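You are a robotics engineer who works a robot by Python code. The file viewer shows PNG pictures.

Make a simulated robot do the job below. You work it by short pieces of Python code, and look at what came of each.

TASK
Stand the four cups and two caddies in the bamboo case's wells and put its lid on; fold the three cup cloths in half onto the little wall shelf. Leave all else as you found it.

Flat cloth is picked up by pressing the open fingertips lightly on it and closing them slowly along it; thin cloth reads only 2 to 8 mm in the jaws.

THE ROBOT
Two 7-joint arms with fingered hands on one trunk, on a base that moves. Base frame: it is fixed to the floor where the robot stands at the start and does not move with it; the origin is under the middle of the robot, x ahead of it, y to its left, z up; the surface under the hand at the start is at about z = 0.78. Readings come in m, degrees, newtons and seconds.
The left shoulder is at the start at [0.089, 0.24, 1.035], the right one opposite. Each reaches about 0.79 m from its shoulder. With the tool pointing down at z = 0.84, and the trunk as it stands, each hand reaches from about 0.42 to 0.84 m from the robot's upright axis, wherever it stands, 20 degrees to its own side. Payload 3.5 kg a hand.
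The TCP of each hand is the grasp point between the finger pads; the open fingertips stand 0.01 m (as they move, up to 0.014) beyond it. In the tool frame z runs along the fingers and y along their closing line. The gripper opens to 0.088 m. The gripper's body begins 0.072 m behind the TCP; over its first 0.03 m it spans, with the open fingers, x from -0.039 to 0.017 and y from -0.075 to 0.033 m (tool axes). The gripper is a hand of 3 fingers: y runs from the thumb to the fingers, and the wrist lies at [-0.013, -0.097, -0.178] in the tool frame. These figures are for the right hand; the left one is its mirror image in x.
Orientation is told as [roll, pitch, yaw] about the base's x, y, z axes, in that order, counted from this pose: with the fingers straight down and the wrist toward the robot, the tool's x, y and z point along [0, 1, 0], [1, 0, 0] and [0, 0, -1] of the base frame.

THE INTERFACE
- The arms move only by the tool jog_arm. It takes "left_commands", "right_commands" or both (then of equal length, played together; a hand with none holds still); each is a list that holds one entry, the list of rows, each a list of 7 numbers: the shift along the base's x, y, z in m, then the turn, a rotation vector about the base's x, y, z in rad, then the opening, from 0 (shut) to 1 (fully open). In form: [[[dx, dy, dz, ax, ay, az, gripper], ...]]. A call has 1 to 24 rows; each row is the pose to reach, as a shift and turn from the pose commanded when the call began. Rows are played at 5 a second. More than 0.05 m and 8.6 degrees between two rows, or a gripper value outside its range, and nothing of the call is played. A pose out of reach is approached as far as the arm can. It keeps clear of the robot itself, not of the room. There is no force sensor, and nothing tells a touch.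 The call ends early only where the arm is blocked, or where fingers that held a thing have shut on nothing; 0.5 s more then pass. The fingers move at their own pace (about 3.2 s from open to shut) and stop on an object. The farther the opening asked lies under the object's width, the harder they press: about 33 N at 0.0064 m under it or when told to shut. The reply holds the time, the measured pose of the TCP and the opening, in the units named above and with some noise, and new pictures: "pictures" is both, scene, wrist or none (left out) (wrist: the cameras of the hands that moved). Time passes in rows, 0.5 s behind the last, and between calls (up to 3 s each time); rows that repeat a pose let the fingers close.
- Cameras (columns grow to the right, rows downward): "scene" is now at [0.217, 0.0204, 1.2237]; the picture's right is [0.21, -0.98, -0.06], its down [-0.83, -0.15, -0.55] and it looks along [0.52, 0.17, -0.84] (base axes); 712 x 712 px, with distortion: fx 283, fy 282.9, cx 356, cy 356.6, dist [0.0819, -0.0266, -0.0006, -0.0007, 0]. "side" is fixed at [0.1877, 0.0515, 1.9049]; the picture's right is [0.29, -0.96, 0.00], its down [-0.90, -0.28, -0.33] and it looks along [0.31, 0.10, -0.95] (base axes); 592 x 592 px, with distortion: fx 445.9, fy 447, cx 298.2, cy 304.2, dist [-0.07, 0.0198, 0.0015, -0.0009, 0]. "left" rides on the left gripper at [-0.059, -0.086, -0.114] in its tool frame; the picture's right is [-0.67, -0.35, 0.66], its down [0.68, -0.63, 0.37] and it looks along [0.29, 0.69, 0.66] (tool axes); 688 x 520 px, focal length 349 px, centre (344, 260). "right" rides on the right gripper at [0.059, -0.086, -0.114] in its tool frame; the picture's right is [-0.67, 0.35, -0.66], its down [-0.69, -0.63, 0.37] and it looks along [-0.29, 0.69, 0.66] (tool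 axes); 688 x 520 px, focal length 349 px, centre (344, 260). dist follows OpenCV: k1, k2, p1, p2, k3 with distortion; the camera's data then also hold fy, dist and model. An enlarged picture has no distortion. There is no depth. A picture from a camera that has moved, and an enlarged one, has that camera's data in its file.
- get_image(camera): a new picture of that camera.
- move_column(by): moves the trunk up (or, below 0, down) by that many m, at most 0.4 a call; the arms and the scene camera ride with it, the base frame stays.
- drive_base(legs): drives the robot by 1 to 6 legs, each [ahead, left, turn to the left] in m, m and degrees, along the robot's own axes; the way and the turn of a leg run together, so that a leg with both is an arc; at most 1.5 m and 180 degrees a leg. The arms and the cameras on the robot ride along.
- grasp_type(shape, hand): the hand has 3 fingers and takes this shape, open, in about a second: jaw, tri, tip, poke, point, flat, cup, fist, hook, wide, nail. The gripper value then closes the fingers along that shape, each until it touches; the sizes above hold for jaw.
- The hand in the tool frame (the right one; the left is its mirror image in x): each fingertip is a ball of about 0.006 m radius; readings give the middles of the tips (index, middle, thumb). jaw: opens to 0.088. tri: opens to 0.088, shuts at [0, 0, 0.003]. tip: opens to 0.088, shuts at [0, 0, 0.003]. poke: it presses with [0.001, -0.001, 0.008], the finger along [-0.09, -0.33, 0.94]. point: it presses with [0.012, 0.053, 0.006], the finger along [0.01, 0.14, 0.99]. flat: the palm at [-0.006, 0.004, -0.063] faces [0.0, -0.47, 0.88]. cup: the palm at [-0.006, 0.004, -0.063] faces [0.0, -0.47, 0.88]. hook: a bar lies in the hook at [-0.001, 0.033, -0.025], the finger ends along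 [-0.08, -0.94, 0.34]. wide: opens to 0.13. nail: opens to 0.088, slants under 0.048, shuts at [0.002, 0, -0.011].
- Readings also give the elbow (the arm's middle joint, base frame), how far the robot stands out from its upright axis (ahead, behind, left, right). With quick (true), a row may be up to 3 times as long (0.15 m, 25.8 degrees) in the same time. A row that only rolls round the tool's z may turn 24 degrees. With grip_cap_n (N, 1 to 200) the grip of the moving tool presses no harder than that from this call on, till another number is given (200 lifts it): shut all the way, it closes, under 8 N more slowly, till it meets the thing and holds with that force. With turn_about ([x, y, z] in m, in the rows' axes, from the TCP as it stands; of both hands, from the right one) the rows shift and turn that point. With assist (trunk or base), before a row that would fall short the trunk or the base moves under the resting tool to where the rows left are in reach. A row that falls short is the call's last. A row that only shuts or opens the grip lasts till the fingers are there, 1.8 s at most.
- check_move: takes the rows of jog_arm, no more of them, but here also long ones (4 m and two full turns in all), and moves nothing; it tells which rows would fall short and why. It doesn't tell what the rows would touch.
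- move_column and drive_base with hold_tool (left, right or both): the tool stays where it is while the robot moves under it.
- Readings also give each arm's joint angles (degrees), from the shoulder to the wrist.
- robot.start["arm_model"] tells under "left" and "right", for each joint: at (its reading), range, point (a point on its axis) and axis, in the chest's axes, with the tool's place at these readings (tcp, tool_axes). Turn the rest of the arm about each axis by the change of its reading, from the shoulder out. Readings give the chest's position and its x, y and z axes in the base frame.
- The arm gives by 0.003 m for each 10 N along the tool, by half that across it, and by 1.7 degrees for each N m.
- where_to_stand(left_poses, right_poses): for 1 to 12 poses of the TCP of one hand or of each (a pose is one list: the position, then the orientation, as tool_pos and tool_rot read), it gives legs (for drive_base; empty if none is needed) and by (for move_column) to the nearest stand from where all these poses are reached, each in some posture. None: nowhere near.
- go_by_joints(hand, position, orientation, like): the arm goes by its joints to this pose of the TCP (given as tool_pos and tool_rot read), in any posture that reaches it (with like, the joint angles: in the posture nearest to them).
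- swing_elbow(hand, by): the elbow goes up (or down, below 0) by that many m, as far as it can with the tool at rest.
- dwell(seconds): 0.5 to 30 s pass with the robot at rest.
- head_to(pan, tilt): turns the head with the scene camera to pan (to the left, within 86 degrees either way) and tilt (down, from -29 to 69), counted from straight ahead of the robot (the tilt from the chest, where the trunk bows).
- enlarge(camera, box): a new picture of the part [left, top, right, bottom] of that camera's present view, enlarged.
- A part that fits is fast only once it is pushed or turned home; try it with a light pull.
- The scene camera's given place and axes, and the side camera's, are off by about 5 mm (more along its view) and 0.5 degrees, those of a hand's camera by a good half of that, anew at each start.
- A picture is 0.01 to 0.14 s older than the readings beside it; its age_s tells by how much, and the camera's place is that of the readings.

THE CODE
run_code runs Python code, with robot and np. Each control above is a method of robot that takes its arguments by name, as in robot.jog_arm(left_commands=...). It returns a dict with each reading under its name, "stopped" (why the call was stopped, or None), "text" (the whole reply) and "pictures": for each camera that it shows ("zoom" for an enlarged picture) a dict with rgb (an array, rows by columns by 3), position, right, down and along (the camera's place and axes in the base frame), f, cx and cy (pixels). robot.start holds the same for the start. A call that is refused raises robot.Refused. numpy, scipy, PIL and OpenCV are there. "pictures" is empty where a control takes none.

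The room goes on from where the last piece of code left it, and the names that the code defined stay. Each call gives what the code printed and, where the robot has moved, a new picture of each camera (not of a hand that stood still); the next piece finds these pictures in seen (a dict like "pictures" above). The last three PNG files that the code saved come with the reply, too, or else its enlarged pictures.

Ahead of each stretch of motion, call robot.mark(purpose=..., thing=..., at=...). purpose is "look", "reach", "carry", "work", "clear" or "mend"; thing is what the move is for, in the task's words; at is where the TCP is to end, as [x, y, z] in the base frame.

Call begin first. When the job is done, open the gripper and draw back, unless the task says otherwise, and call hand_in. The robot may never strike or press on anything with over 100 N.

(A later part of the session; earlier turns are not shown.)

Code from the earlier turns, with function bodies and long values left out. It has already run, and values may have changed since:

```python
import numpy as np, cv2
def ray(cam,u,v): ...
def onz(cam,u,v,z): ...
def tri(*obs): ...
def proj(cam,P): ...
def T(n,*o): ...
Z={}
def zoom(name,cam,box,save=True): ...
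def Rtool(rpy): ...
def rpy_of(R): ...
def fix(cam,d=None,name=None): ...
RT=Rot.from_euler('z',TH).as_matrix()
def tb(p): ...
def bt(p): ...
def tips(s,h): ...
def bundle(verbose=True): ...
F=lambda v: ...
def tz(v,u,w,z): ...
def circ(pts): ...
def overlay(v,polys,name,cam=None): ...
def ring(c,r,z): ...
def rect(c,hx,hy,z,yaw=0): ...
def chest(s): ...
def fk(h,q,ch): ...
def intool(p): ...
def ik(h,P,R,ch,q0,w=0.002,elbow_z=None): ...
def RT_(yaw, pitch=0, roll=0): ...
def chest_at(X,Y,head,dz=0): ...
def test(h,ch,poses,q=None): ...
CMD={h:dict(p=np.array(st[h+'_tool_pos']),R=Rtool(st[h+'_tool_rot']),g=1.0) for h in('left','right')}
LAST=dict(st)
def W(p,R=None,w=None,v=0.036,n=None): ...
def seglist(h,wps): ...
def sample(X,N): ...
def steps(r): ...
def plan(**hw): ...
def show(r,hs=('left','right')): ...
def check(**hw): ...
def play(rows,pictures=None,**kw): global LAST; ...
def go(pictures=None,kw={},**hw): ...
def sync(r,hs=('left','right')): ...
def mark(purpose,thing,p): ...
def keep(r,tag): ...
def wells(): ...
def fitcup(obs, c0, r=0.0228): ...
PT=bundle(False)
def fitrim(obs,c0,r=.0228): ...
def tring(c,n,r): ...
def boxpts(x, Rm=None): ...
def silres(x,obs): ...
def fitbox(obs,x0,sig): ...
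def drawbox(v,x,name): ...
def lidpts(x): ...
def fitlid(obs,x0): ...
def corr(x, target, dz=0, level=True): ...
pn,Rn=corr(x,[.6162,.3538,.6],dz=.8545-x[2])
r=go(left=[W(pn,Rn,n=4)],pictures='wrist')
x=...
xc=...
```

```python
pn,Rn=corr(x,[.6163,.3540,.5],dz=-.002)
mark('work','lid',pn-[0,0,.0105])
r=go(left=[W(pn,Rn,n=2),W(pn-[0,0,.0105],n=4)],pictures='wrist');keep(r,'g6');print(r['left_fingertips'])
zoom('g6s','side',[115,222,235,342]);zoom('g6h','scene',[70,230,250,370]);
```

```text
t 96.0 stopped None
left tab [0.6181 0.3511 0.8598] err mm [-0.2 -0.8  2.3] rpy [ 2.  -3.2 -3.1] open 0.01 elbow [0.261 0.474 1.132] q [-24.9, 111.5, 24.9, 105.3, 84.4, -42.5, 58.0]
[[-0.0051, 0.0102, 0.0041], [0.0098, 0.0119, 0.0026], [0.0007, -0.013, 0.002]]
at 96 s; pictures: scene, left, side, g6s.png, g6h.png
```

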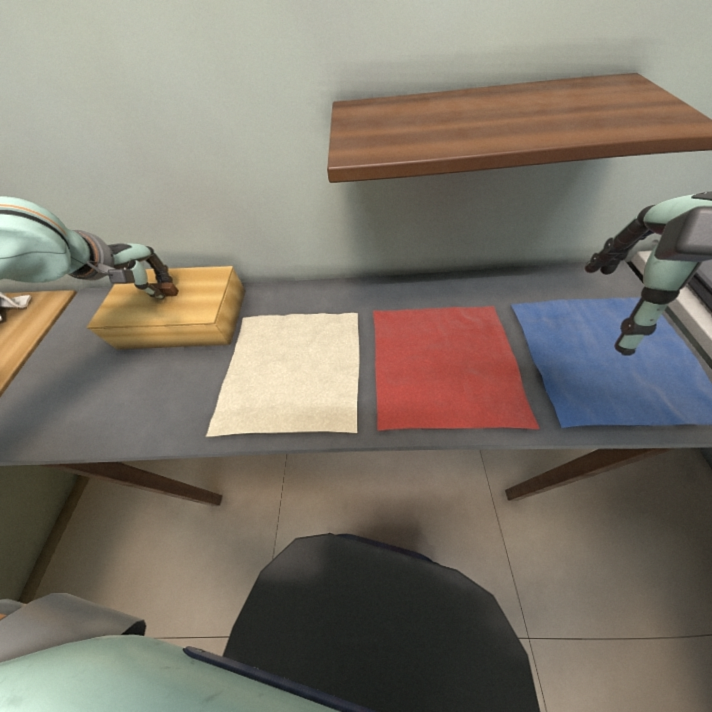

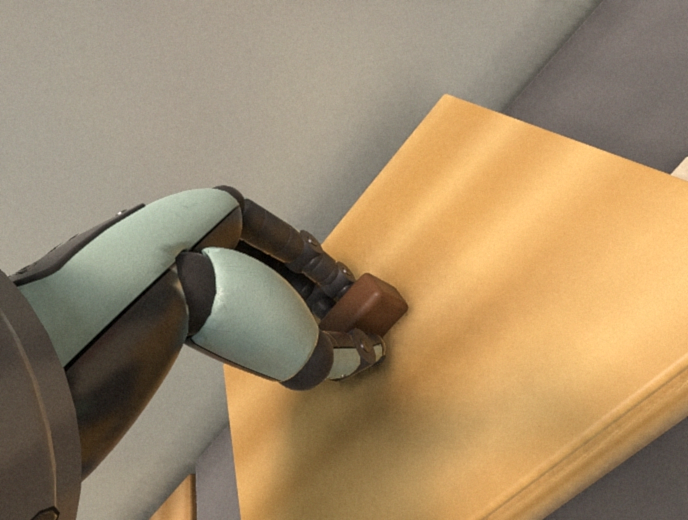

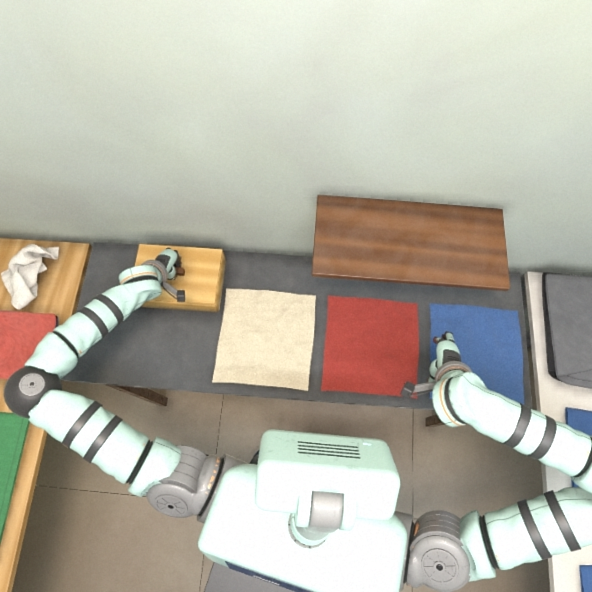

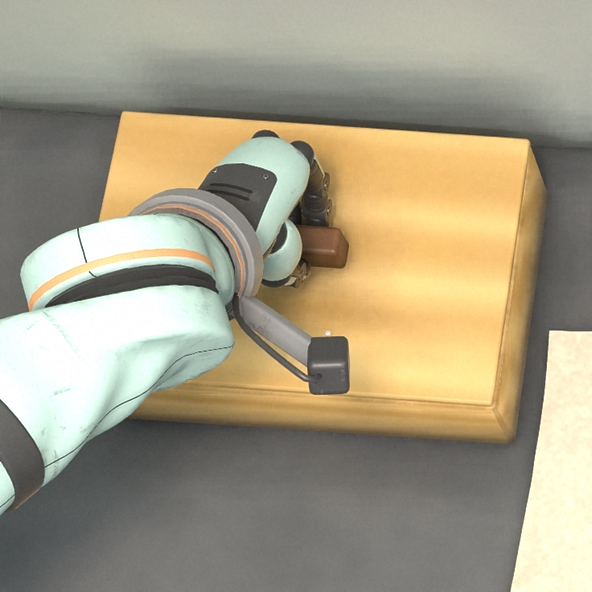

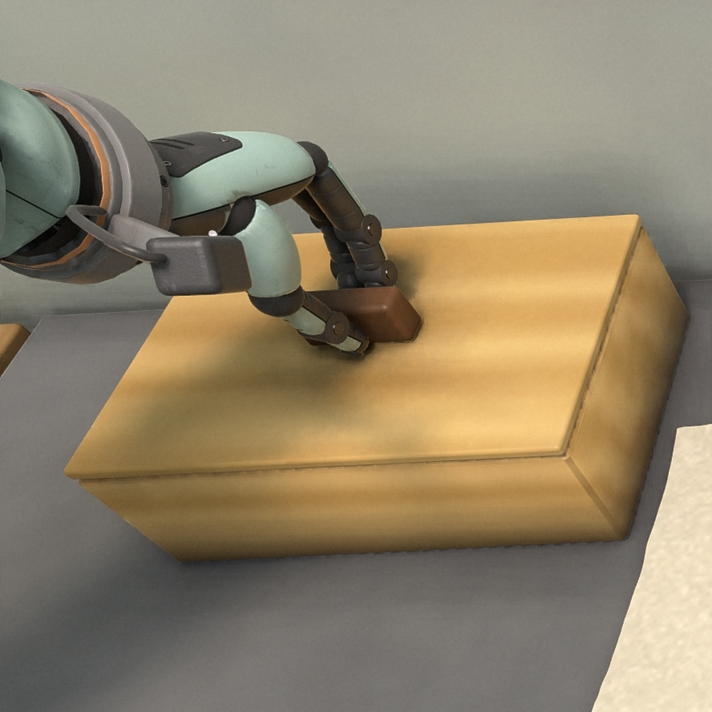

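```python
x=fitlid([('BR','g6s',529,139),('FR','g6s',494,404),('BL','g6s',122,112),('BR','g6h',639,214),('FR','g6h',565,449),('FL','g6h',64,471),('BR','g6_left',445,94)],[.617,.355,.845,0,0,0])
zoom('g6a','scene',[190,300,250,350]);zoom('g6b','scene',[80,305,140,355]);zoom('g6c','left',[540,370,688,500]);
```

```text
[ 0.6168  0.3539  0.8456  0.418  -0.4577  0.7182] [ 0.9 -0.7  0.2 -1.8 -1.4 -1.3  0.3 -1.  -0.9  0.1 -0.3  1.8  3.1  0.6]
at 96 s; pictures: g6a.png, g6b.png, g6c.png
```

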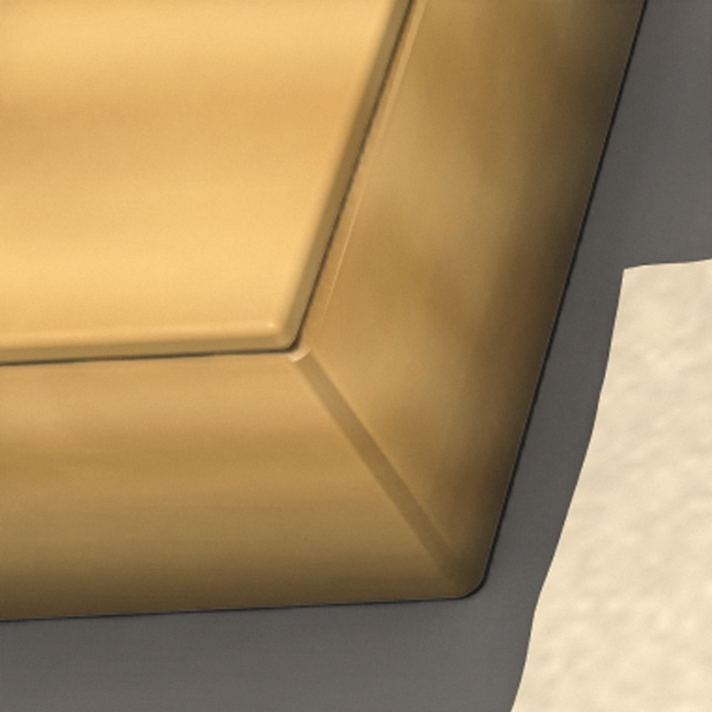

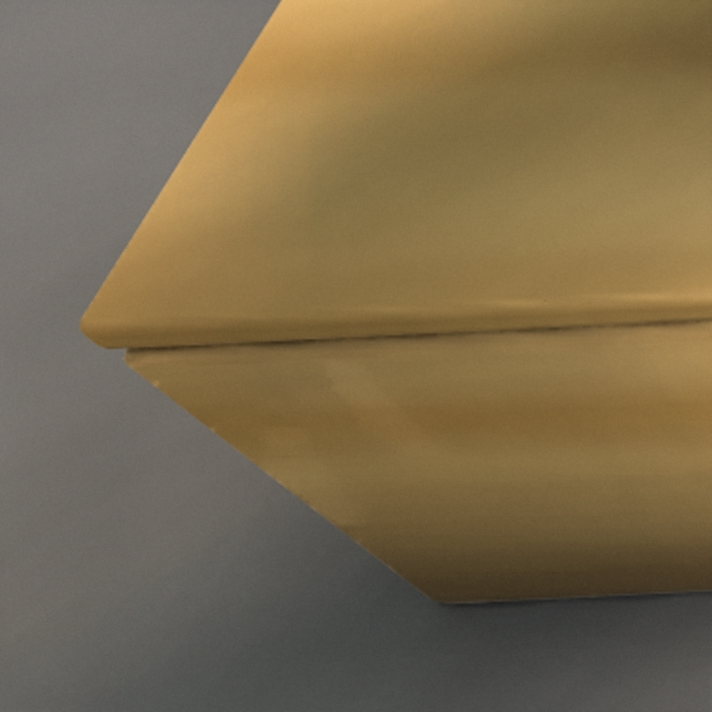

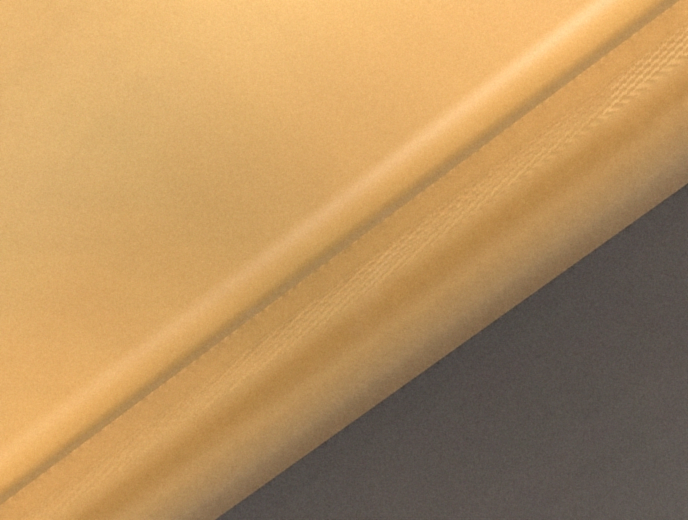

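```python
zc=zoom('cl_s','side',[205,275,425,405],save=False);zb=zoom('cl_b','side',[415,285,545,415],save=False)
def mask_of(rgb,col):
    hsv=cv2.cvtColor(rgb,cv2.COLOR_RGB2HSV).astype(int);H,S,V=hsv[...,0],hsv[...,1],hsv[...,2]
    if col=='cream': m=(H>10)&(H<35)&(S>18)&(S<85)&(V>175)
    if col=='red': m=((H<7)|(H>170))&(S>125)&(V>90)
    if col=='blue': m=(H>98)&(H<122)&(S>80)&(V>70)
    m=cv2.morphologyEx(m.astype(np.uint8),cv2.MORPH_OPEN,np.ones((3,3)));return cv2.morphologyEx(m,cv2.MORPH_CLOSE,np.ones((5,5)))
def outline(v,col,z):
    cs,_=cv2.findContours(mask_of(Z[v]['rgb'],col),cv2.RETR_EXTERNAL,cv2.CHAIN_APPROX_NONE);c=max(cs,key=cv2.contourArea)[:,0]
    cam=F(v);return np.array([tb(onz(cam,u,w,z)) for u,w in c.astype(float)])[:,:2]
def report(o,ys):
    for y in ys:
        s=o[np.abs(o[:,1]-y)<.004,0];print(f'  y {y:.3f}: {s.min():.4f} {s.max():.4f} mid {(s.min()+s.max())/2:.4f} len {s.max()-s.min():.4f}')
    s=o[np.abs(o[:,0]-.483)<.02,1];m=s.mean();print('  sides',s[s>m].mean().round(4),s[s<m].mean().round(4))
report(outline('cl_s','cream',.783),[.222,.208,.16,.11,.06,.015,0.002]);report(outline('cl_s','red',.783),[-.052,-.065,-.16,-.26,-.272])
def both(X,Yc,z,pitch=0,w=None,half=.097,v=.036,n=None):
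    return W([X,Yc+half,z],RT_(0,pitch),w,v,n),W([X,Yc-half,z],RT_(0,pitch),w,v,n)
def LR(*pairs): return dict(left=[p[0] for p in pairs],right=[p[1] for p in pairs])
pl_=tb(CMD['left']['p']);pr=tb(CMD['right']['p'])
first=(W([pl_[0],pl_[1],.89]),W(pr))
check(**LR(first,both(.483,.1115,.89,0,.048),both(.483,.1115,.79),both(.47,.1115,.95),both(.47,-.15,1.21,30),both(.70,-.15,1.21,30),both(.60,-.15,1.10,42)))
```

```text
y 0.222: 0.3574 0.6083 mid 0.4828 len 0.2508
  y 0.208: 0.3586 0.6088 mid 0.4837 len 0.2502
  y 0.160: 0.3606 0.6104 mid 0.4855 len 0.2498
  y 0.110: 0.3594 0.6115 mid 0.4854 len 0.2521
  y 0.060: 0.3595 0.6099 mid 0.4847 len 0.2503
  y 0.015: 0.3572 0.6076 mid 0.4824 len 0.2504
  y 0.002: 0.3564 0.6081 mid 0.4822 len 0.2518
  sides 0.2309 -0.0101
  y -0.052: 0.3604 0.6097 mid 0.4850 len 0.2493
  y -0.065: 0.3605 0.6094 mid 0.4850 len 0.2489
  y -0.160: 0.3609 0.6115 mid 0.4862 len 0.2506
  y -0.260: 0.3975 0.6071 mid 0.5023 len 0.2096
  y -0.272: 0.3928 0.6077 mid 0.5002 len 0.2149
  sides -0.0421 -0.2829
rows 42
left hand would fall short: row 16, 17, 18, 19, 20, 21, 22, 23, 24 (row 16: joint 2 at its end (1 is at the shoulder); short by 0.069 m and 6.0 degrees; another posture of the arm reaches the last pose; with assist the robot looks for a place from which the rows are in reach)
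left fingertips at the last pose, as now bent (base frame): [[0.608, 0.078, 1.104], [0.604, 0.093, 1.105], [0.588, 0.08, 1.09]]
right fingertips at the last pose, as now bent (base frame): [[0.674, -0.096, 1.133], [0.679, -0.109, 1.133], [0.603, -0.117, 1.067]]
at 96 s; pictures: scene, side, 156_zoom.png, 157_zoom.png
```

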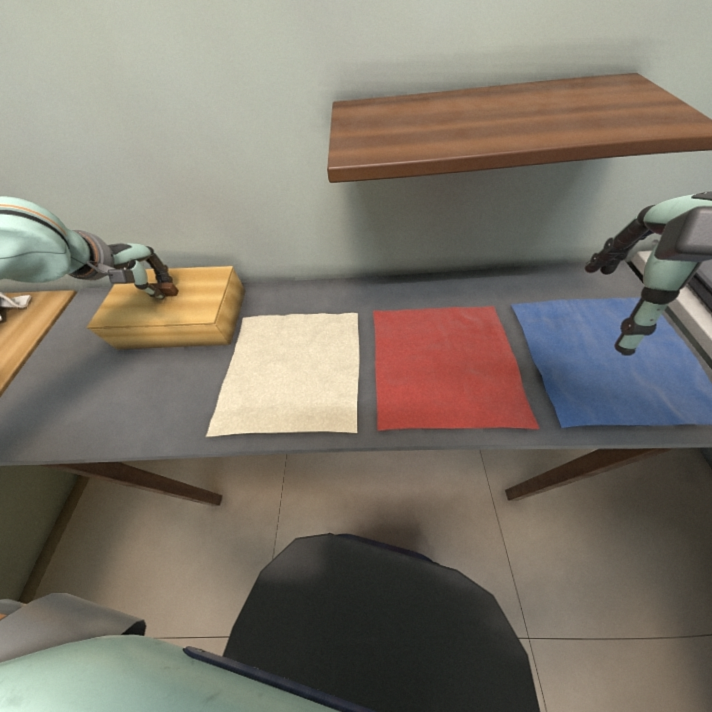

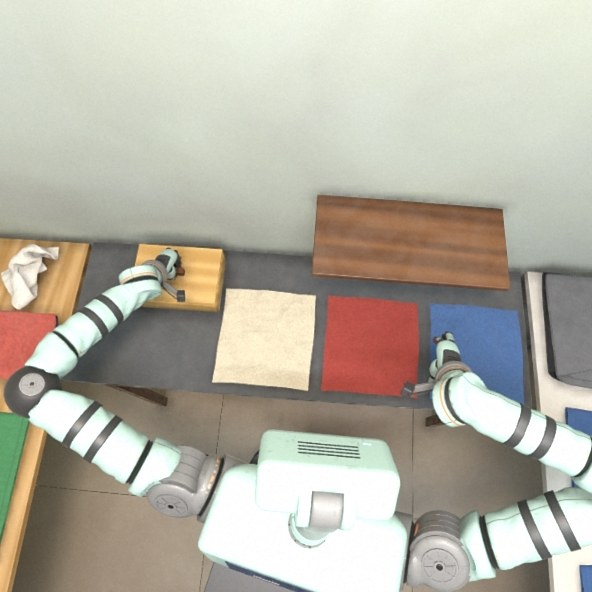

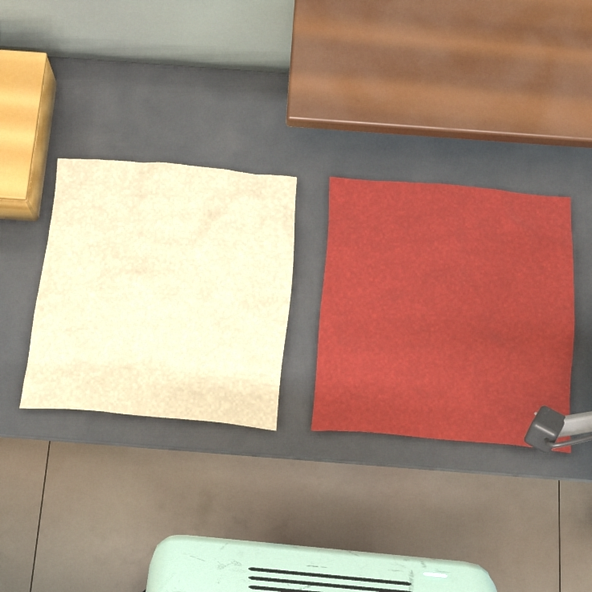

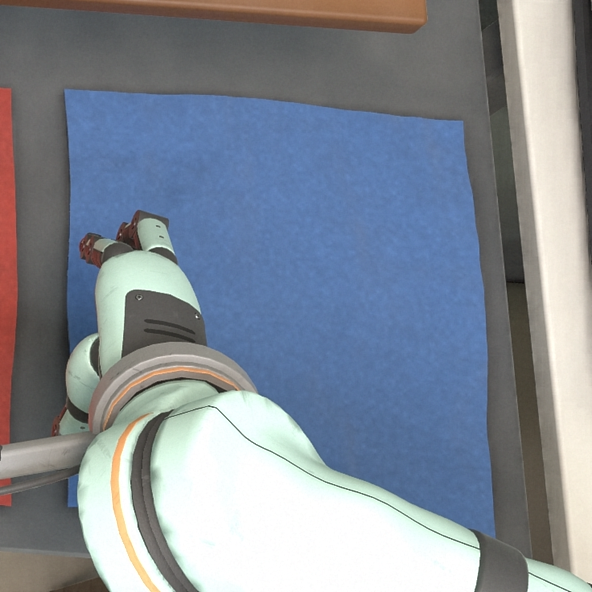

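```python
ch=chest(LAST);print(ch[0],LAST['robot x, y, heading'],LAST['trunk travel left (down, up)'])
def track(h,q,path,ch,ez=None):
    out=[];prev=None
    for (X,Y,z,pit) in path:
        for s in (np.linspace(0,1,5)[1:] if prev is not None else [1]):
            a=np.array([X,Y,z,pit]) if prev is None else prev+(np.array([X,Y,z,pit])-prev)*s
            q,e,an,pts=ik(h,bt(a[:3]),RT_(0,a[3]),ch,q,w=.003)
        prev=np.array([X,Y,z,pit],float)
        print(h,prev,f'err {e*1000:.0f} {an:.1f}',q.round(0),'elb',tb(pts[3]).round(2),'wr',tb(pts[5]).round(2))
    return q
def fold_path(y0,y1): return [(.483,y0,.79,0),(.47,y0,.95,0),(.47,y1,1.21,30),(.70,y1,1.21,30),(.60,y1,1.10,42)]
for ez in(.88,.98):
    q,e,an,pts=ik('left',bt([.483,.208,.79]),RT_(0,0),ch,[20,60,10,120,60,-90,60],elbow_z=ez)
    track('left',q,fold_path(.208,-.053),ch);print()
track('right',LAST['right_joint angles'],fold_path(.015,-.247),ch)
for y in(-.15,-.2):
  r_=robot.where_to_stand(left_poses=[[*bt([X,Y,z]),*rpy_of(RT_(0,pp))] for X,Y,z,pp in fold_path(.208,y+.097)],right_poses=[[*bt([X,Y,z]),*rpy_of(RT_(0,pp))] for X,Y,z,pp in fold_path(.015,y-.097)]);print(r_['text'])
r_=robot.where_to_stand(left_poses=[[*bt([X,Y,z]),*rpy_of(RT_(0,pp))] for X,Y,z,pp in fold_path(-.338,-.1)],right_poses=[[*bt([X,Y,z]),*rpy_of(RT_(0,pp))] for X,Y,z,pp in fold_path(-.532,-.297)]);print(r_['text'])
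```

```text
[0.056  0.0009 1.0438] [-0.0009, 0.0017, 0.0] [-0.13, 0.325]
left [0.483 0.208 0.79  0.   ] err 0 0.0 [  14.   60.   -2.  141.   70. -112.   94.] elb [0.24 0.45 0.88] wr [0.39 0.22 0.97]
left [0.47  0.208 0.95  0.   ] err 0 0.0 [-15. 107.  48. 141. 104. -91. 102.] elb [0.25 0.48 1.13] wr [0.37 0.22 1.13]
left [ 0.47  -0.053  1.21  30.   ] err 63 8.0 [ -19.  145.   90.  118.  111. -105.  123.] elb [0.3  0.33 1.26] wr [0.3  0.05 1.3 ]
left [ 0.7   -0.053  1.21  30.   ] err 101 11.4 [-42. 145.  90.  95.  80. -75.  95.] elb [0.35 0.33 1.21] wr [0.48 0.08 1.27]
left [ 0.6   -0.053  1.1   42.   ] err 65 7.9 [-49. 145.  90. 120.  67. -94. 125.] elb [0.37 0.34 1.19] wr [0.4  0.05 1.17]

left [0.483 0.208 0.79  0.   ] err 0 0.0 [ 19.  81. -15. 142.  67. -95. 104.] elb [0.27 0.48 0.97] wr [0.39 0.22 0.97]
left [0.47  0.208 0.95  0.   ] err 0 0.0 [-15. 107.  48. 141. 104. -91. 102.] elb [0.25 0.48 1.13] wr [0.37 0.22 1.13]
left [ 0.47  -0.053  1.21  30.   ] err 63 8.0 [ -19.  145.   90.  118.  111. -105.  123.] elb [0.3  0.33 1.26] wr [0.3  0.05 1.3 ]
left [ 0.7   -0.053  1.21  30.   ] err 101 11.4 [-42. 145.  90.  95.  80. -75.  95.] elb [0.35 0.33 1.21] wr [0.48 0.08 1.27]
left [ 0.6   -0.053  1.1   42.   ] err 65 7.9 [-49. 145.  90. 120.  67. -94. 125.] elb [0.37 0.34 1.19] wr [0.4  0.05 1.17]

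right [0.483 0.015 0.79  0.   ] err 0 0.0 [ 111.   18.  -94.  100. -154.   89. -102.] elb [ 0.36 -0.27  1.07] wr [0.39 0.   0.97]
right [0.47  0.015 0.95  0.   ] err 0 0.0 [ 127.   27.  -82.  104. -137.   98. -114.] elb [ 0.34 -0.28  1.17] wr [0.37 0.   1.13]
right [ 0.47  -0.247  1.21  30.   ] err 0 0.0 [ 135.   81.  -69.  119. -130.   87. -142.] elb [ 0.16 -0.49  1.22] wr [ 0.3  -0.26  1.32]
right [ 0.7   -0.247  1.21  30.   ] err 0 0.0 [ 127.   48.  -72.   62. -128.   66. -160.] elb [ 0.3  -0.38  1.2 ] wr [ 0.53 -0.26  1.32]
right [ 0.6   -0.247  1.1   42.   ] err 1 0.4 [ 134.   71. -101.  114. -162.   59. -102.] elb [ 0.21 -0.47  1.21] wr [ 0.41 -0.26  1.17]
legs: [[0.075, -0.075, 0.0]]
by: 0.1
legs: [[0.075, -0.075, 0.0]]
by: 0.1
legs: [[0.15, -0.225, 0.0], [0.0, 0.0, 15.0]]
by: 0.1
at 96 s; pictures: scene, side
```

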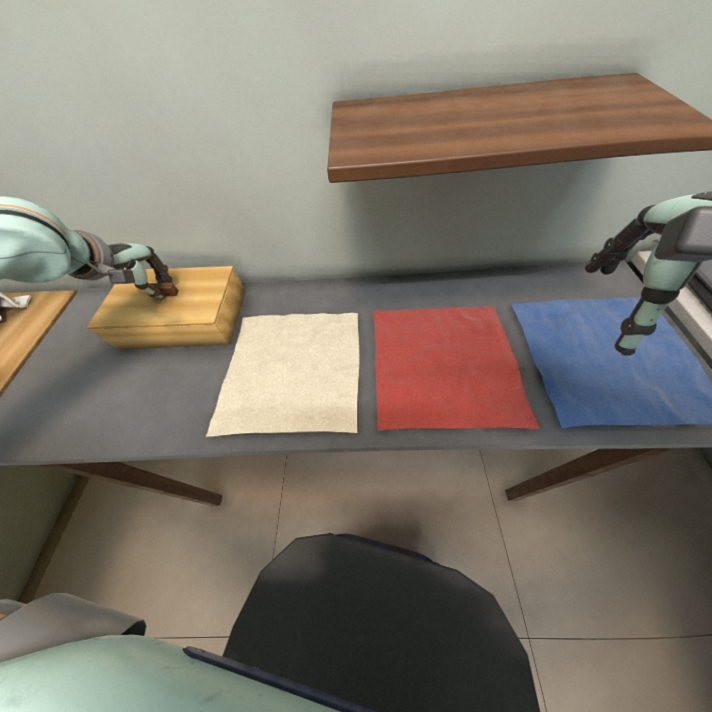

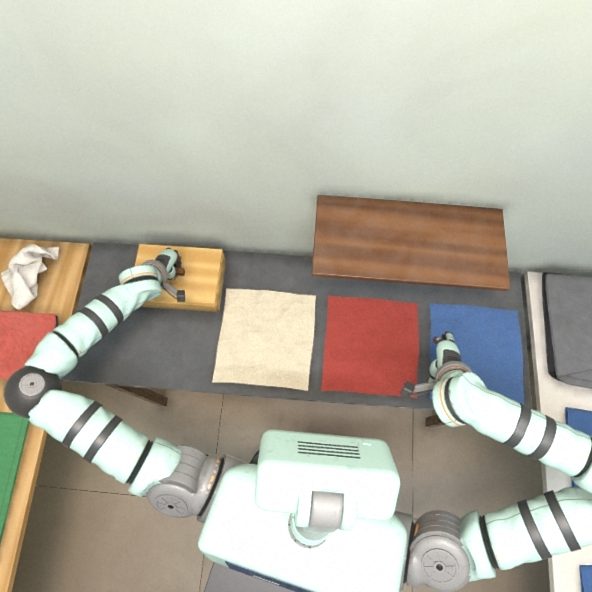

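```python
chn=chest_at(0,-.16,0)
def fold_path(y0,y1): return [(.483,y0,.79,0),(.478,y0,.91,0),(.47,(y0+y1)/2,1.05,8),(.49,y1,1.21,22),(.70,y1,1.21,32),(.60,y1,1.10,42)]
q,e,an,pts=ik('left',bt([.483,.208,.79]),RT_(0,0),chn,[20,60,10,120,60,-90,60],elbow_z=.9)
ql=q;qr=LAST['right_joint angles']
qr=ik('right',bt([.46,-.15,.9]),RT_(0,0),chn,qr,w=.003)[0]
for yc in(.1105,-.162,-.435):
    print('cloth',yc)
    ql=track('left',ql,fold_path(yc+.097,-.19+.097)+[(.47,-.093,1.08,20),(.46,-.093,.95,5)],chn)
    qr=track('right',qr,fold_path(yc-.097,-.19-.097)+[(.47,-.287,1.08,20),(.46,-.287,.95,5)],chn)
```

```text
cloth 0.1105
left [0.483  0.2075 0.79   0.    ] err 0 0.0 [ 14.  64.   5. 124.  75. -89.  58.] elb [0.14 0.35 0.9 ] wr [0.39 0.22 0.97]
left [0.478  0.2075 0.91   0.    ] err 0 0.0 [ 19.  81.  15. 125.  98. -97.  67.] elb [0.16 0.37 0.99] wr [0.38 0.22 1.09]
left [0.47   0.0573 1.05   8.    ] err 0 0.0 [  85.   81.  -27.  133.  119. -122.  110.] elb [0.28 0.32 1.09] wr [0.35 0.07 1.21]
left [ 0.49  -0.093  1.21  22.   ] err 0 0.0 [ 128.   54.  -49.  110.  123. -140.  129.] elb [0.35 0.18 1.21] wr [ 0.33 -0.08  1.34]
left [ 0.7   -0.093  1.21  32.   ] err 0 0.0 [ 116.   40.  -45.   74.   69. -100.   80.] elb [0.4  0.12 1.14] wr [ 0.52 -0.08  1.31]
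left [ 0.6   -0.093  1.1   42.   ] err 0 0.0 [  98.   49.  -49.  119.   62. -119.  112.] elb [0.4  0.19 1.07] wr [ 0.41 -0.08  1.17]
left [ 0.47  -0.093  1.08  20.   ] err 0 0.0 [ 118.   57.  -57.  131.  115. -134.  143.] elb [0.37 0.2  1.17] wr [ 0.32 -0.08  1.21]
left [ 0.46  -0.093  0.95   5.   ] err 0 0.0 [ 102.   54.  -62.  134.  107. -128.  143.] elb [0.39 0.2  1.09] wr [ 0.35 -0.08  1.12]
right [0.483  0.0135 0.79   0.    ] err 0 0.0 [ 114.    5.  -94.   80. -148.   93. -100.] elb [ 0.39 -0.27  1.06] wr [0.39 0.   0.97]
right [0.478  0.0135 0.91   0.    ] err 0 0.0 [ 127.   11.  -86.   84. -139.  101. -109.] elb [ 0.39 -0.28  1.14] wr [0.38 0.   1.09]
right [ 0.47   -0.1368  1.05    8.    ] err 0 0.0 [ 137.   44.  -81.  114. -135.  108. -114.] elb [ 0.36 -0.44  1.24] wr [ 0.35 -0.15  1.21]
right [ 0.49  -0.287  1.21  22.   ] err 0 0.0 [ 148.   73.  -78.  115. -131.  106. -139.] elb [ 0.27 -0.57  1.26] wr [ 0.33 -0.3   1.34]
right [ 0.7   -0.287  1.21  32.   ] err 0 0.0 [ 132.   57.  -80.   80. -141.   78. -142.] elb [ 0.35 -0.51  1.22] wr [ 0.52 -0.3   1.31]
right [ 0.6   -0.287  1.1   42.   ] err 0 0.0 [ 162.   62. -131.  123. -162.   70.  -81.] elb [ 0.27 -0.51  1.29] wr [ 0.41 -0.3   1.17]
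right [ 0.47  -0.287  1.08  20.   ] err 0 0.0 [ 168.   73. -118.  136. -128.   79. -103.] elb [ 0.22 -0.56  1.29] wr [ 0.32 -0.3   1.21]
right [ 0.46  -0.287  0.95   5.   ] err 0 0.0 [ 151.   67. -121.  139. -132.   72.  -92.] elb [ 0.29 -0.54  1.26] wr [ 0.35 -0.3   1.12]
cloth -0.162
left [ 0.483 -0.065  0.79   0.   ] err 0 0.0 [  79.   53.  -70.  128.   73. -109.  127.] elb [0.36 0.23 0.98] wr [ 0.39 -0.05  0.97]
left [ 0.478 -0.065  0.91   0.   ] err 0 0.0 [  96.   59.  -64.  131.   99. -116.  130.] elb [0.37 0.23 1.07] wr [ 0.38 -0.05  1.09]
left [ 0.47  -0.079  1.05   8.   ] err 0 0.0 [ 118.   61.  -61.  127.  117. -123.  133.] elb [0.36 0.22 1.17] wr [ 0.35 -0.07  1.21]
left [ 0.49  -0.093  1.21  22.   ] err 0 0.0 [ 133.   58.  -56.  110.  120. -131.  124.] elb [0.34 0.19 1.23] wr [ 0.33 -0.08  1.34]
left [ 0.7   -0.093  1.21  32.   ] err 0 0.0 [119.  43. -54.  75.  73. -96.  82.] elb [0.39 0.13 1.16] wr [ 0.52 -0.08  1.31]
left [ 0.6   -0.093  1.1   42.   ] err 0 0.0 [ 105.   54.  -58.  119.   64. -114.  117.] elb [0.39 0.2  1.11] wr [ 0.41 -0.08  1.17]
left [ 0.47  -0.093  1.08  20.   ] err 0 0.0 [ 123.   59.  -63.  131.  112. -127.  140.] elb [0.36 0.2  1.19] wr [ 0.32 -0.08  1.21]
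left [ 0.46  -0.093  0.95   5.   ] err 0 0.0 [ 108.   56.  -68.  134.  105. -121.  141.] elb [0.38 0.21 1.12] wr [ 0.35 -0.08  1.12]
right [ 0.483 -0.259  0.79   0.   ] err 0 0.0 [ 125.   49. -122.  128. -155.   71.  -76.] elb [ 0.39 -0.48  1.16] wr [ 0.39 -0.27  0.97]
right [ 0.478 -0.259  0.91   0.   ] err 0 0.0 [ 141.   59. -116.  131. -131.   71.  -92.] elb [ 0.33 -0.51  1.24] wr [ 0.38 -0.27  1.09]
right [ 0.47  -0.273  1.05   8.   ] err 0 0.0 [ 159.   70. -112.  130. -117.   79. -110.] elb [ 0.25 -0.55  1.28] wr [ 0.35 -0.29  1.21]
right [ 0.49  -0.287  1.21  22.   ] err 0 0.0 [ 168.   73. -104.  115. -118.   89. -131.] elb [ 0.22 -0.56  1.29] wr [ 0.33 -0.3   1.34]
right [ 0.7   -0.287  1.21  32.   ] err 0 0.0 [ 146.   57. -104.   80. -125.   63. -132.] elb [ 0.32 -0.49  1.26] wr [ 0.52 -0.3   1.31]
right [ 0.6   -0.287  1.1   42.   ] err 0 0.0 [ 162.   62. -132.  123. -162.   70.  -81.] elb [ 0.27 -0.51  1.29] wr [ 0.41 -0.3   1.17]
right [ 0.47  -0.287  1.08  20.   ] err 0 0.0 [ 168.   73. -118.  136. -128.   79. -103.] elb [ 0.22 -0.56  1.29] wr [ 0.32 -0.3   1.21]
right [ 0.46  -0.287  0.95   5.   ] err 0 0.0 [ 151.   67. -121.  139. -132.   72.  -92.] elb [ 0.29 -0.54  1.26] wr [ 0.35 -0.3   1.12]
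cloth -0.435
left [ 0.483 -0.338  0.79   0.   ] err 0 0.0 [ 103.    4.  -81.   80.   81. -107.  135.] elb [ 0.39 -0.04  1.01] wr [ 0.39 -0.33  0.97]
left [ 0.478 -0.338  0.91   0.   ] err 0 0.0 [ 115.    9.  -73.   83.   99. -117.  137.] elb [ 0.4  -0.04  1.09] wr [ 0.38 -0.33  1.09]
left [ 0.47   -0.2155  1.05    8.    ] err 0 0.0 [ 127.   36.  -68.  108.  116. -126.  142.] elb [0.39 0.08 1.19] wr [ 0.35 -0.2   1.21]
left [ 0.49  -0.093  1.21  22.   ] err 0 0.0 [ 132.   57.  -56.  110.  120. -132.  125.] elb [0.34 0.18 1.23] wr [ 0.33 -0.08  1.34]
left [ 0.7   -0.093  1.21  32.   ] err 0 0.0 [119.  43. -53.  75.  72. -96.  82.] elb [0.39 0.13 1.16] wr [ 0.52 -0.08  1.31]
left [ 0.6   -0.093  1.1   42.   ] err 0 0.0 [ 104.   53.  -57.  119.   64. -114.  116.] elb [0.39 0.2  1.1 ] wr [ 0.41 -0.08  1.17]
left [ 0.47  -0.093  1.08  20.   ] err 0 0.0 [ 122.   59.  -62.  131.  112. -128.  140.] elb [0.36 0.2  1.18] wr [ 0.32 -0.08  1.21]
left [ 0.46  -0.093  0.95   5.   ] err 0 0.0 [ 107.   56.  -67.  134.  105. -122.  141.] elb [0.38 0.2  1.11] wr [ 0.35 -0.08  1.12]
right [ 0.483 -0.532  0.79   0.   ] err 0 0.0 [ 129.  100. -144.  125. -150.   37. -111.] elb [ 0.2  -0.67  1.14] wr [ 0.39 -0.54  0.97]
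right [ 0.478 -0.532  0.91   0.   ] err 0 0.0 [ 145.  115. -131.  128. -124.   62. -151.] elb [ 0.13 -0.69  1.12] wr [ 0.38 -0.54  1.09]
right [ 0.47   -0.4095  1.05    8.    ] err 0 0.0 [ 160.   99. -117.  134. -121.   82. -136.] elb [ 0.18 -0.66  1.2 ] wr [ 0.35 -0.42  1.21]
right [ 0.49  -0.287  1.21  22.   ] err 0 0.0 [ 168.   73. -104.  115. -118.   89. -131.] elb [ 0.22 -0.56  1.29] wr [ 0.33 -0.3   1.34]
right [ 0.7   -0.287  1.21  32.   ] err 0 0.0 [ 146.   57. -104.   80. -125.   63. -132.] elb [ 0.32 -0.49  1.26] wr [ 0.52 -0.3   1.31]
right [ 0.6   -0.287  1.1   42.   ] err 0 0.0 [ 162.   62. -132.  123. -162.   70.  -81.] elb [ 0.27 -0.51  1.29] wr [ 0.41 -0.3   1.17]
right [ 0.47  -0.287  1.08  20.   ] err 0 0.0 [ 168.   73. -118.  136. -128.   79. -103.] elb [ 0.22 -0.56  1.29] wr [ 0.32 -0.3   1.21]
right [ 0.46  -0.287  0.95   5.   ] err 0 0.0 [ 151.   67. -121.  139. -132.   72.  -92.] elb [ 0.29 -0.54  1.26] wr [ 0.35 -0.3   1.12]
at 96 s; pictures: none, as the robot has not moved
```

```python
pl_=tb(CMD['left']['p'])
mark('clear','lid',[pl_[0]-.02,pl_[1],.897])
r=go(left=[W(pl_+[0,-.0005,.0022],w=.026,n=2),W(None,w=.032,n=1),W([pl_[0]-.001,pl_[1],.882],w=.04,v=.012),W([pl_[0]-.03,pl_[1],.90],RT_(-10,0),w=.048,v=.02)])
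mark('reach','cup cloths',[.483,.2075,.79])
tgt=bt([0,-.16,0])[:2]-np.array(r['robot x, y, heading'][:2]);hm=np.radians(6.4)
leg=[float(tgt@[np.cos(hm),np.sin(hm)]),float(tgt@[-np.sin(hm),np.cos(hm)]),12.8];print(leg)
r=robot.drive_base(legs=[leg]);LAST=r;print(r['text']);sync(r);show(r);print(tb([*r['robot x, y, heading'][:2],0]))
```

```text
t 98.8 stopped None
left tab [0.5882 0.351  0.9007] err mm [-0.2 -0.8  0.7] rpy [ 0.1 -0.2 -9.8] open 0.0464 elbow [0.229 0.499 1.087] q [-19.3, 98.6, 35.6, 107.7, 100.7, -62.4, 42.5]
[0.018539923095505863, -0.16079259456725412, 12.8]
time_s: 100.4
left_tool_pos: [0.4142, 0.417, 0.8994]
left_tool_rot: [-0.1, -0.2, 15.8]
left_opening: 0.0464
left_shape: jaw
left_fingertips: [[-0.0049, 0.0293, 0.0035], [0.0101, 0.0305, 0.0032], [0.0009, -0.0297, 0.0029]]
left_joint angles: [-19.3, 98.6, 35.6, 107.7, 100.7, -62.4, 42.6]
left_elbow: [0.027, 0.393, 1.087]
right_tool_pos: [0.5049, -0.2102, 1.0122]
right_tool_rot: [-0.2, 0.1, 12.8]
right_opening: 0.0877
right_shape: jaw
right_fingertips: [[0.0051, 0.049, 0.0026], [-0.0087, 0.0496, 0.0028], [-0.0004, -0.0508, 0.0011]]
right_joint angles: [130.2, 82.4, -82.6, 136.4, -124.0, 96.9, -125.1]
right_elbow: [0.4, -0.536, 1.196]
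trunk travel left (down, up): [-0.13, 0.325]
robot x, y, heading: [0.0375, -0.1557, 12.8]
stands out: [0.55, 0.26, 0.61, 0.51]
chest position: [0.0898, -0.14, 1.0437]
chest axes: [[0.9374, 0.2111, -0.2769], [-0.2208, 0.9753, -0.0039], [0.2692, 0.0648, 0.9609]]
head pan, tilt: [12.8, 41.2]
t 100.4 stopped None
left tab [0.4963 0.3149 0.8994] err mm [0. 0. 0.] rpy [-0.1 -0.2  3. ] open 0.0464 elbow [0.113 0.377 1.087] q [-19.3, 98.6, 35.6, 107.7, 100.7, -62.4, 42.6]
right tab [ 0.4458 -0.3168  1.0122] err mm [0. 0. 0.] rpy [-0.2  0.1 -0. ] open 0.0877 elbow [ 0.271 -0.611  1.196] q [130.2, 82.4, -82.6, 136.4, -124.0, 96.9, -125.1]
[ 0.0021 -0.1601  0.    ]
at 100 s; pictures: scene, right, left, side
```

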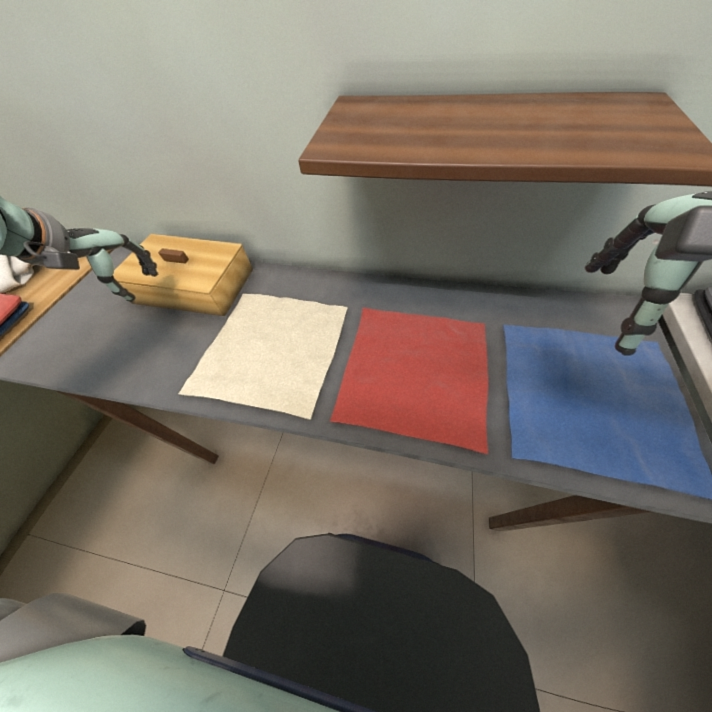

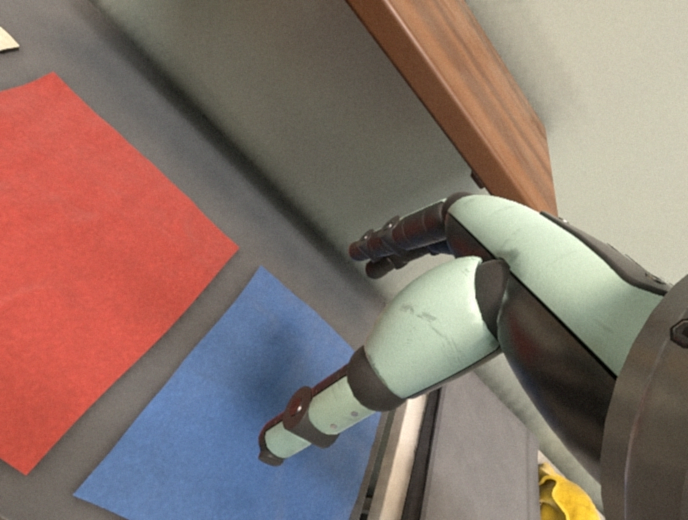

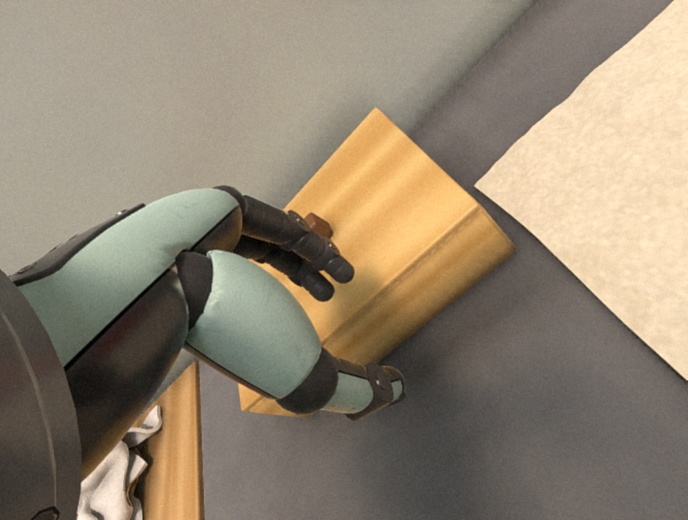

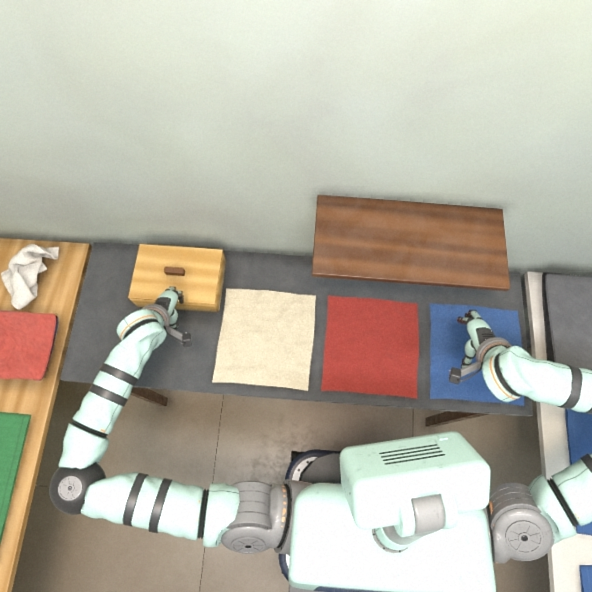

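```python
for c in seen: seen[c]['cam']=c;Z['h0_'+c]=seen[c]
print('left cam creamBL',tz('h0_left',474,185,.783),'was',tb(PT['creamBL']))
print('right cam',[tz('h0_right',*q,.783) for q in[(54,72),(239,247),(27,474),(262,264),(75,495),(20,48)]])
zoom('h0z','scene',[165,270,365,440],save=False)
report(outline('h0z','cream',.783),[.208,.11,.015])
zoom('cl_s','side',[205,275,425,405],save=False);report(outline('cl_s','red',.783),[-.065,-.16,-.26])
lidz=zoom('h0lid','scene',[95,215,265,330])
first=(W([.487,.27,.885],RT_(0,0),.048),W([.45,-.20,.96],RT_(0,0),.075))
check(**LR(first,both(.483,.1105,.83,0,.048),both(.483,.1105,.79),both(.478,.1105,.91),both(.47,-.04,1.05,8),both(.49,-.19,1.21,22),both(.70,-.19,1.21,32),both(.60,-.19,1.10,42)))
```

```text
left cam creamBL [0.6085 0.2305 0.783 ] was [0.607  0.2307 0.7837]
right cam [array([ 0.6124, -0.0406,  0.783 ]), array([ 0.609 , -0.2816,  0.783 ]), array([ 0.3579, -0.2802,  0.783 ]), array([ 0.6136, -0.3148,  0.783 ]), array([ 0.3602, -0.3138,  0.783 ]), array([ 0.6061, -0.012 ,  0.783 ])]
  y 0.208: 0.3585 0.6093 mid 0.4839 len 0.2509
  y 0.110: 0.3599 0.6114 mid 0.4856 len 0.2515
  y 0.015: 0.3573 0.6087 mid 0.4830 len 0.2514
  sides 0.2311 -0.01
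  y -0.065: 0.3610 0.6094 mid 0.4852 len 0.2484
  y -0.160: 0.3609 0.6115 mid 0.4862 len 0.2506
  y -0.260: 0.3593 0.6071 mid 0.4832 len 0.2478
  sides -0.0421 -0.2827
rows 43
left hand would fall short: row 16, 17, 18, 19, 20, 21, 22, 23, 24 (row 16: joint 2 at its end (1 is at the shoulder); short by 0.005 m and 0.0 degrees; another posture of the arm reaches the last pose; with assist the robot looks for a place from which the rows are in reach)
left fingertips at the last pose, as now bent (base frame): [[0.631, 0.04, 1.118], [0.628, 0.055, 1.119], [0.587, 0.037, 1.079]]
right fingertips at the last pose, as now bent (base frame): [[0.686, -0.138, 1.13], [0.69, -0.151, 1.13], [0.615, -0.159, 1.065]]
at 100 s; pictures: scene, side, h0lid.png
```

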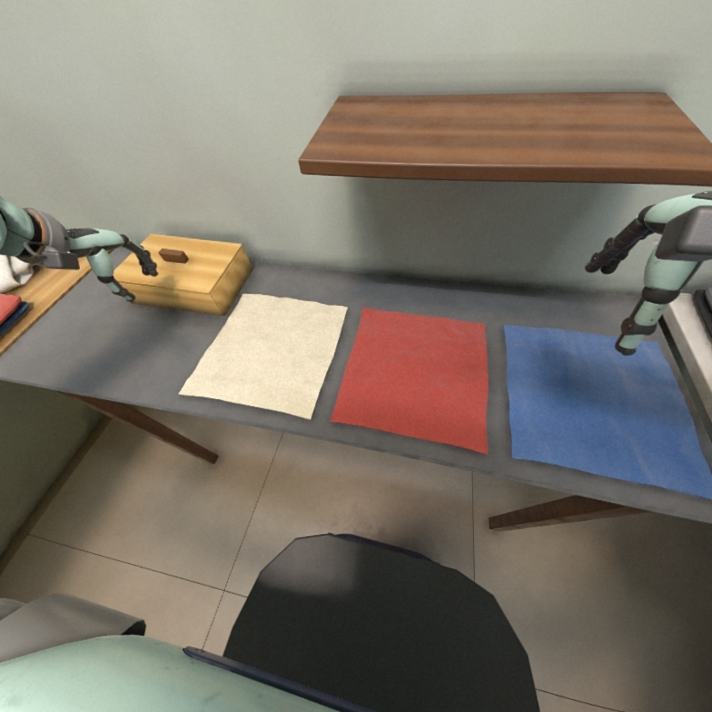

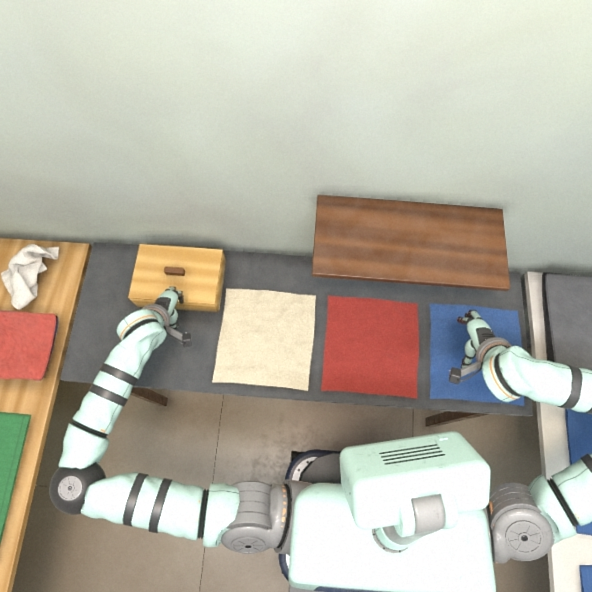

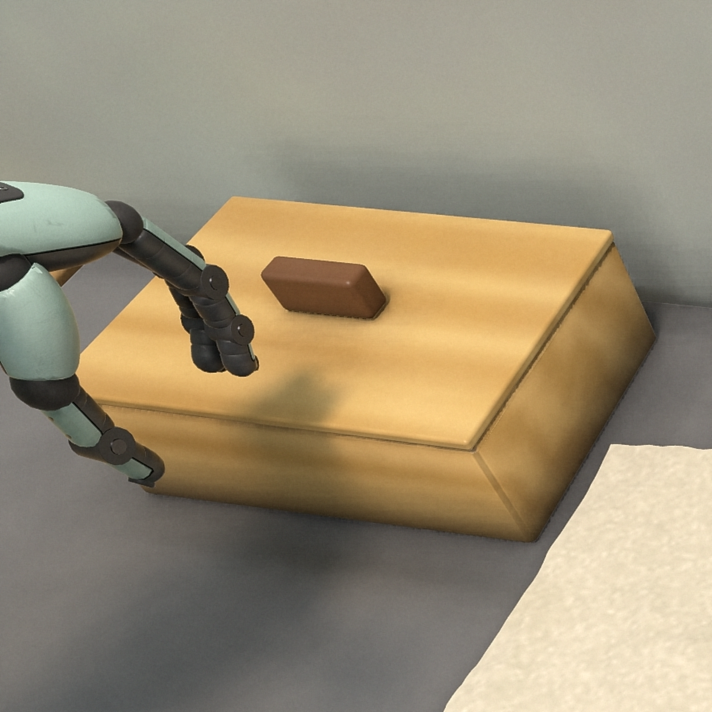

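```python
def checkq(**hw):
    rows=plan(**hw)
    r=robot.check_move(**{h+'_commands':[v[np.unique(np.linspace(0,len(v)-1,min(24,len(v))).round().astype(int))].tolist()] for h,v in rows.items()});print(len(next(iter(rows.values()))),r['text'].split('\nleft fingertips')[0].split('\nright fingertips')[0])
pre=[first,both(.483,.1105,.83,0,.048),both(.483,.1105,.79)]
end=[both(.70,-.19,1.21,32),both(.60,-.19,1.10,42)]
checkq(**LR(*pre,both(.483,.10,.905),both(.48,-.10,.95,6),both(.47,-.19,1.08,15),both(.50,-.19,1.21,25),*end))
checkq(**LR(*pre,both(.483,.10,.905),both(.48,-.16,.92,6),both(.47,-.19,1.08,15),both(.50,-.19,1.21,25),*end))
checkq(**LR(*pre,both(.483,.10,.905,10),both(.49,-.10,.95,25),both(.49,-.19,1.08,30),both(.52,-.19,1.21,32),*end))
checkq(**LR(*pre,both(.483,.10,.905,10),both(.49,-.04,1.02,25),both(.49,-.15,1.13,30),both(.54,-.19,1.21,32),*end))
```

```text
44 left hand would fall short: row 15, 16, 17, 18, 19, 20, 21, 22, 23, 24 (row 15: joint 2 at its end (1 is at the shoulder); short by 0.041 m and 2.0 degrees; another posture of the arm reaches the last pose; with assist the robot looks for a place from which the rows are in reach)
46 left hand would fall short: row 14, 15, 16, 17, 18, 19, 20, 21, 22, 23, 24 (row 14: joint 2 at its end (1 is at the shoulder); short by 0.033 m and 1.0 degrees; another posture of the arm reaches the last pose; with assist the robot looks for a place from which the rows are in reach)
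44 left hand would fall short: row 15, 16, 17, 18, 19, 20, 21, 22, 23, 24 (row 15: joint 2 at its end (1 is at the shoulder); short by 0.049 m and 1.0 degrees; another posture of the arm reaches the last pose; with assist the robot looks for a place from which the rows are in reach)
42 left hand would fall short: row 17, 18, 19, 20, 21, 22, 23, 24 (row 17: joint 2 at its end (1 is at the shoulder); short by 0.022 m and 1.0 degrees; another posture of the arm reaches the last pose; with assist the robot looks for a place from which the rows are in reach)
at 100 s; pictures: scene, side
```

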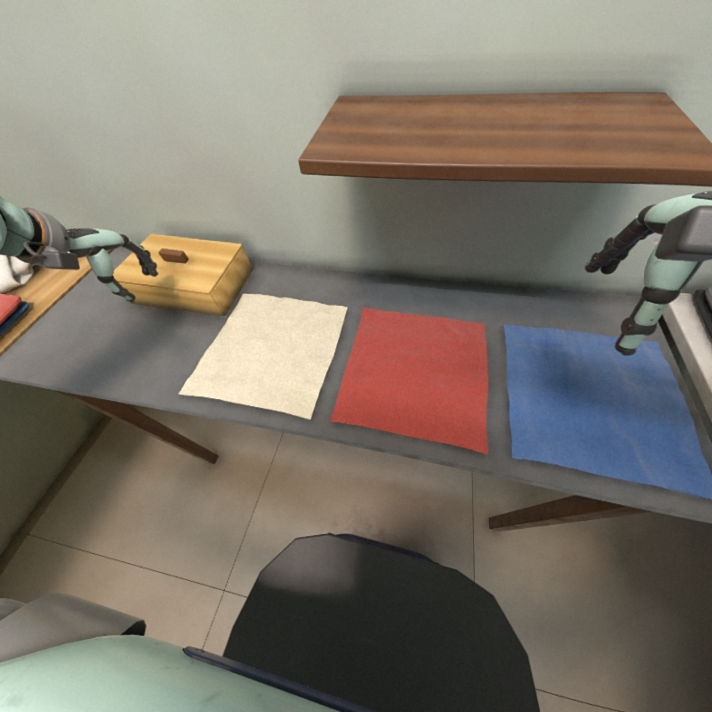

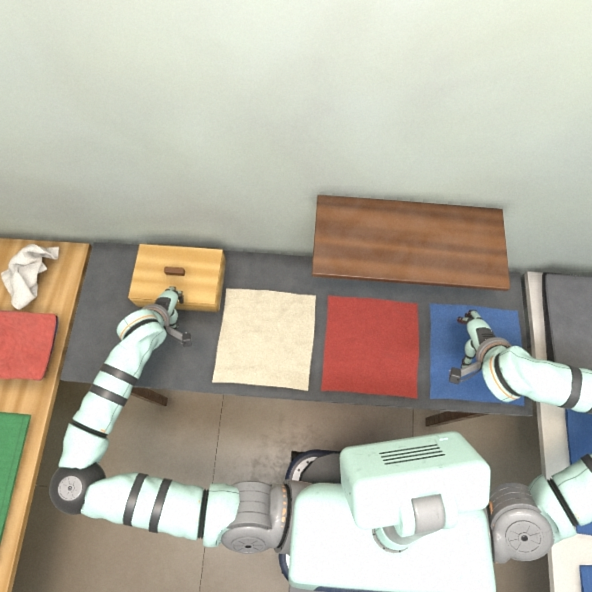

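```python
mark('reach','cream cup cloth',[.4835,.2075,.79])
hov=(W([.4840,.2075,.812],RT_(0,0),.048,v=.025),W([.4828,.0135,.812],RT_(0,0),.048,v=.025))
r=go(**LR((W([.484,.225,.865],RT_(0,0),.048),W([.478,-.02,.865],RT_(0,0),.048,v=.04)),hov))
q=r['left_joint angles'];ez=r['left_elbow'][2]
r=robot.swing_elbow(hand='left',by=float(.86-ez));LAST=r;show(r)
post=[both(.483,.1105,.79),both(.478,.1105,.91),both(.47,-.04,1.05,8),both(.49,-.19,1.21,22),both(.70,-.19,1.21,32),both(.60,-.19,1.10,42)]
checkq(**LR(*post))
```

```text
t 103.8 stopped None
left tab [0.4844 0.2045 0.813 ] err mm [ 0.4 -3.   1. ] rpy [ 0.2 -0.1 -0.2] open 0.0464 elbow [0.18  0.342 1.153] q [-29.3, 119.8, 23.0, 122.9, 64.5, -38.1, 81.9]
right tab [0.4831 0.0089 0.811 ] err mm [ 0.3 -4.6 -1. ] rpy [-0.   0.2 -0. ] open 0.0473 elbow [ 0.395 -0.276  1.089] q [118.6, 7.6, -93.6, 84.5, -144.2, 93.5, -98.7]
t 104.8 stopped None
left tab [0.4845 0.2046 0.8133] err mm [ 0.5 -2.9  1.3] rpy [ 0.1  0.  -0.2] open 0.0464 elbow [0.173 0.35  1.136] q [-51.4, 116.2, 46.7, 121.4, 66.4, -42.4, 78.2]
right tab [0.4832 0.0089 0.8109] err mm [ 0.4 -4.6 -1.1] rpy [-0.   0.3 -0. ] open 0.0473 elbow [ 0.394 -0.276  1.089] q [118.3, 7.5, -93.7, 84.3, -144.3, 93.3, -98.7]
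30 left hand would fall short: row 12, 13, 14, 15, 16, 17, 18, 19, 20, 21, 22, 23, 24 (row 12: joint 2 at its end (1 is at the shoulder); short by 0.005 m and 0.0 degrees; another posture of the arm reaches the last pose; with assist the robot looks for a place from which the rows are in reach)
at 105 s; pictures: scene, right, left, side
```

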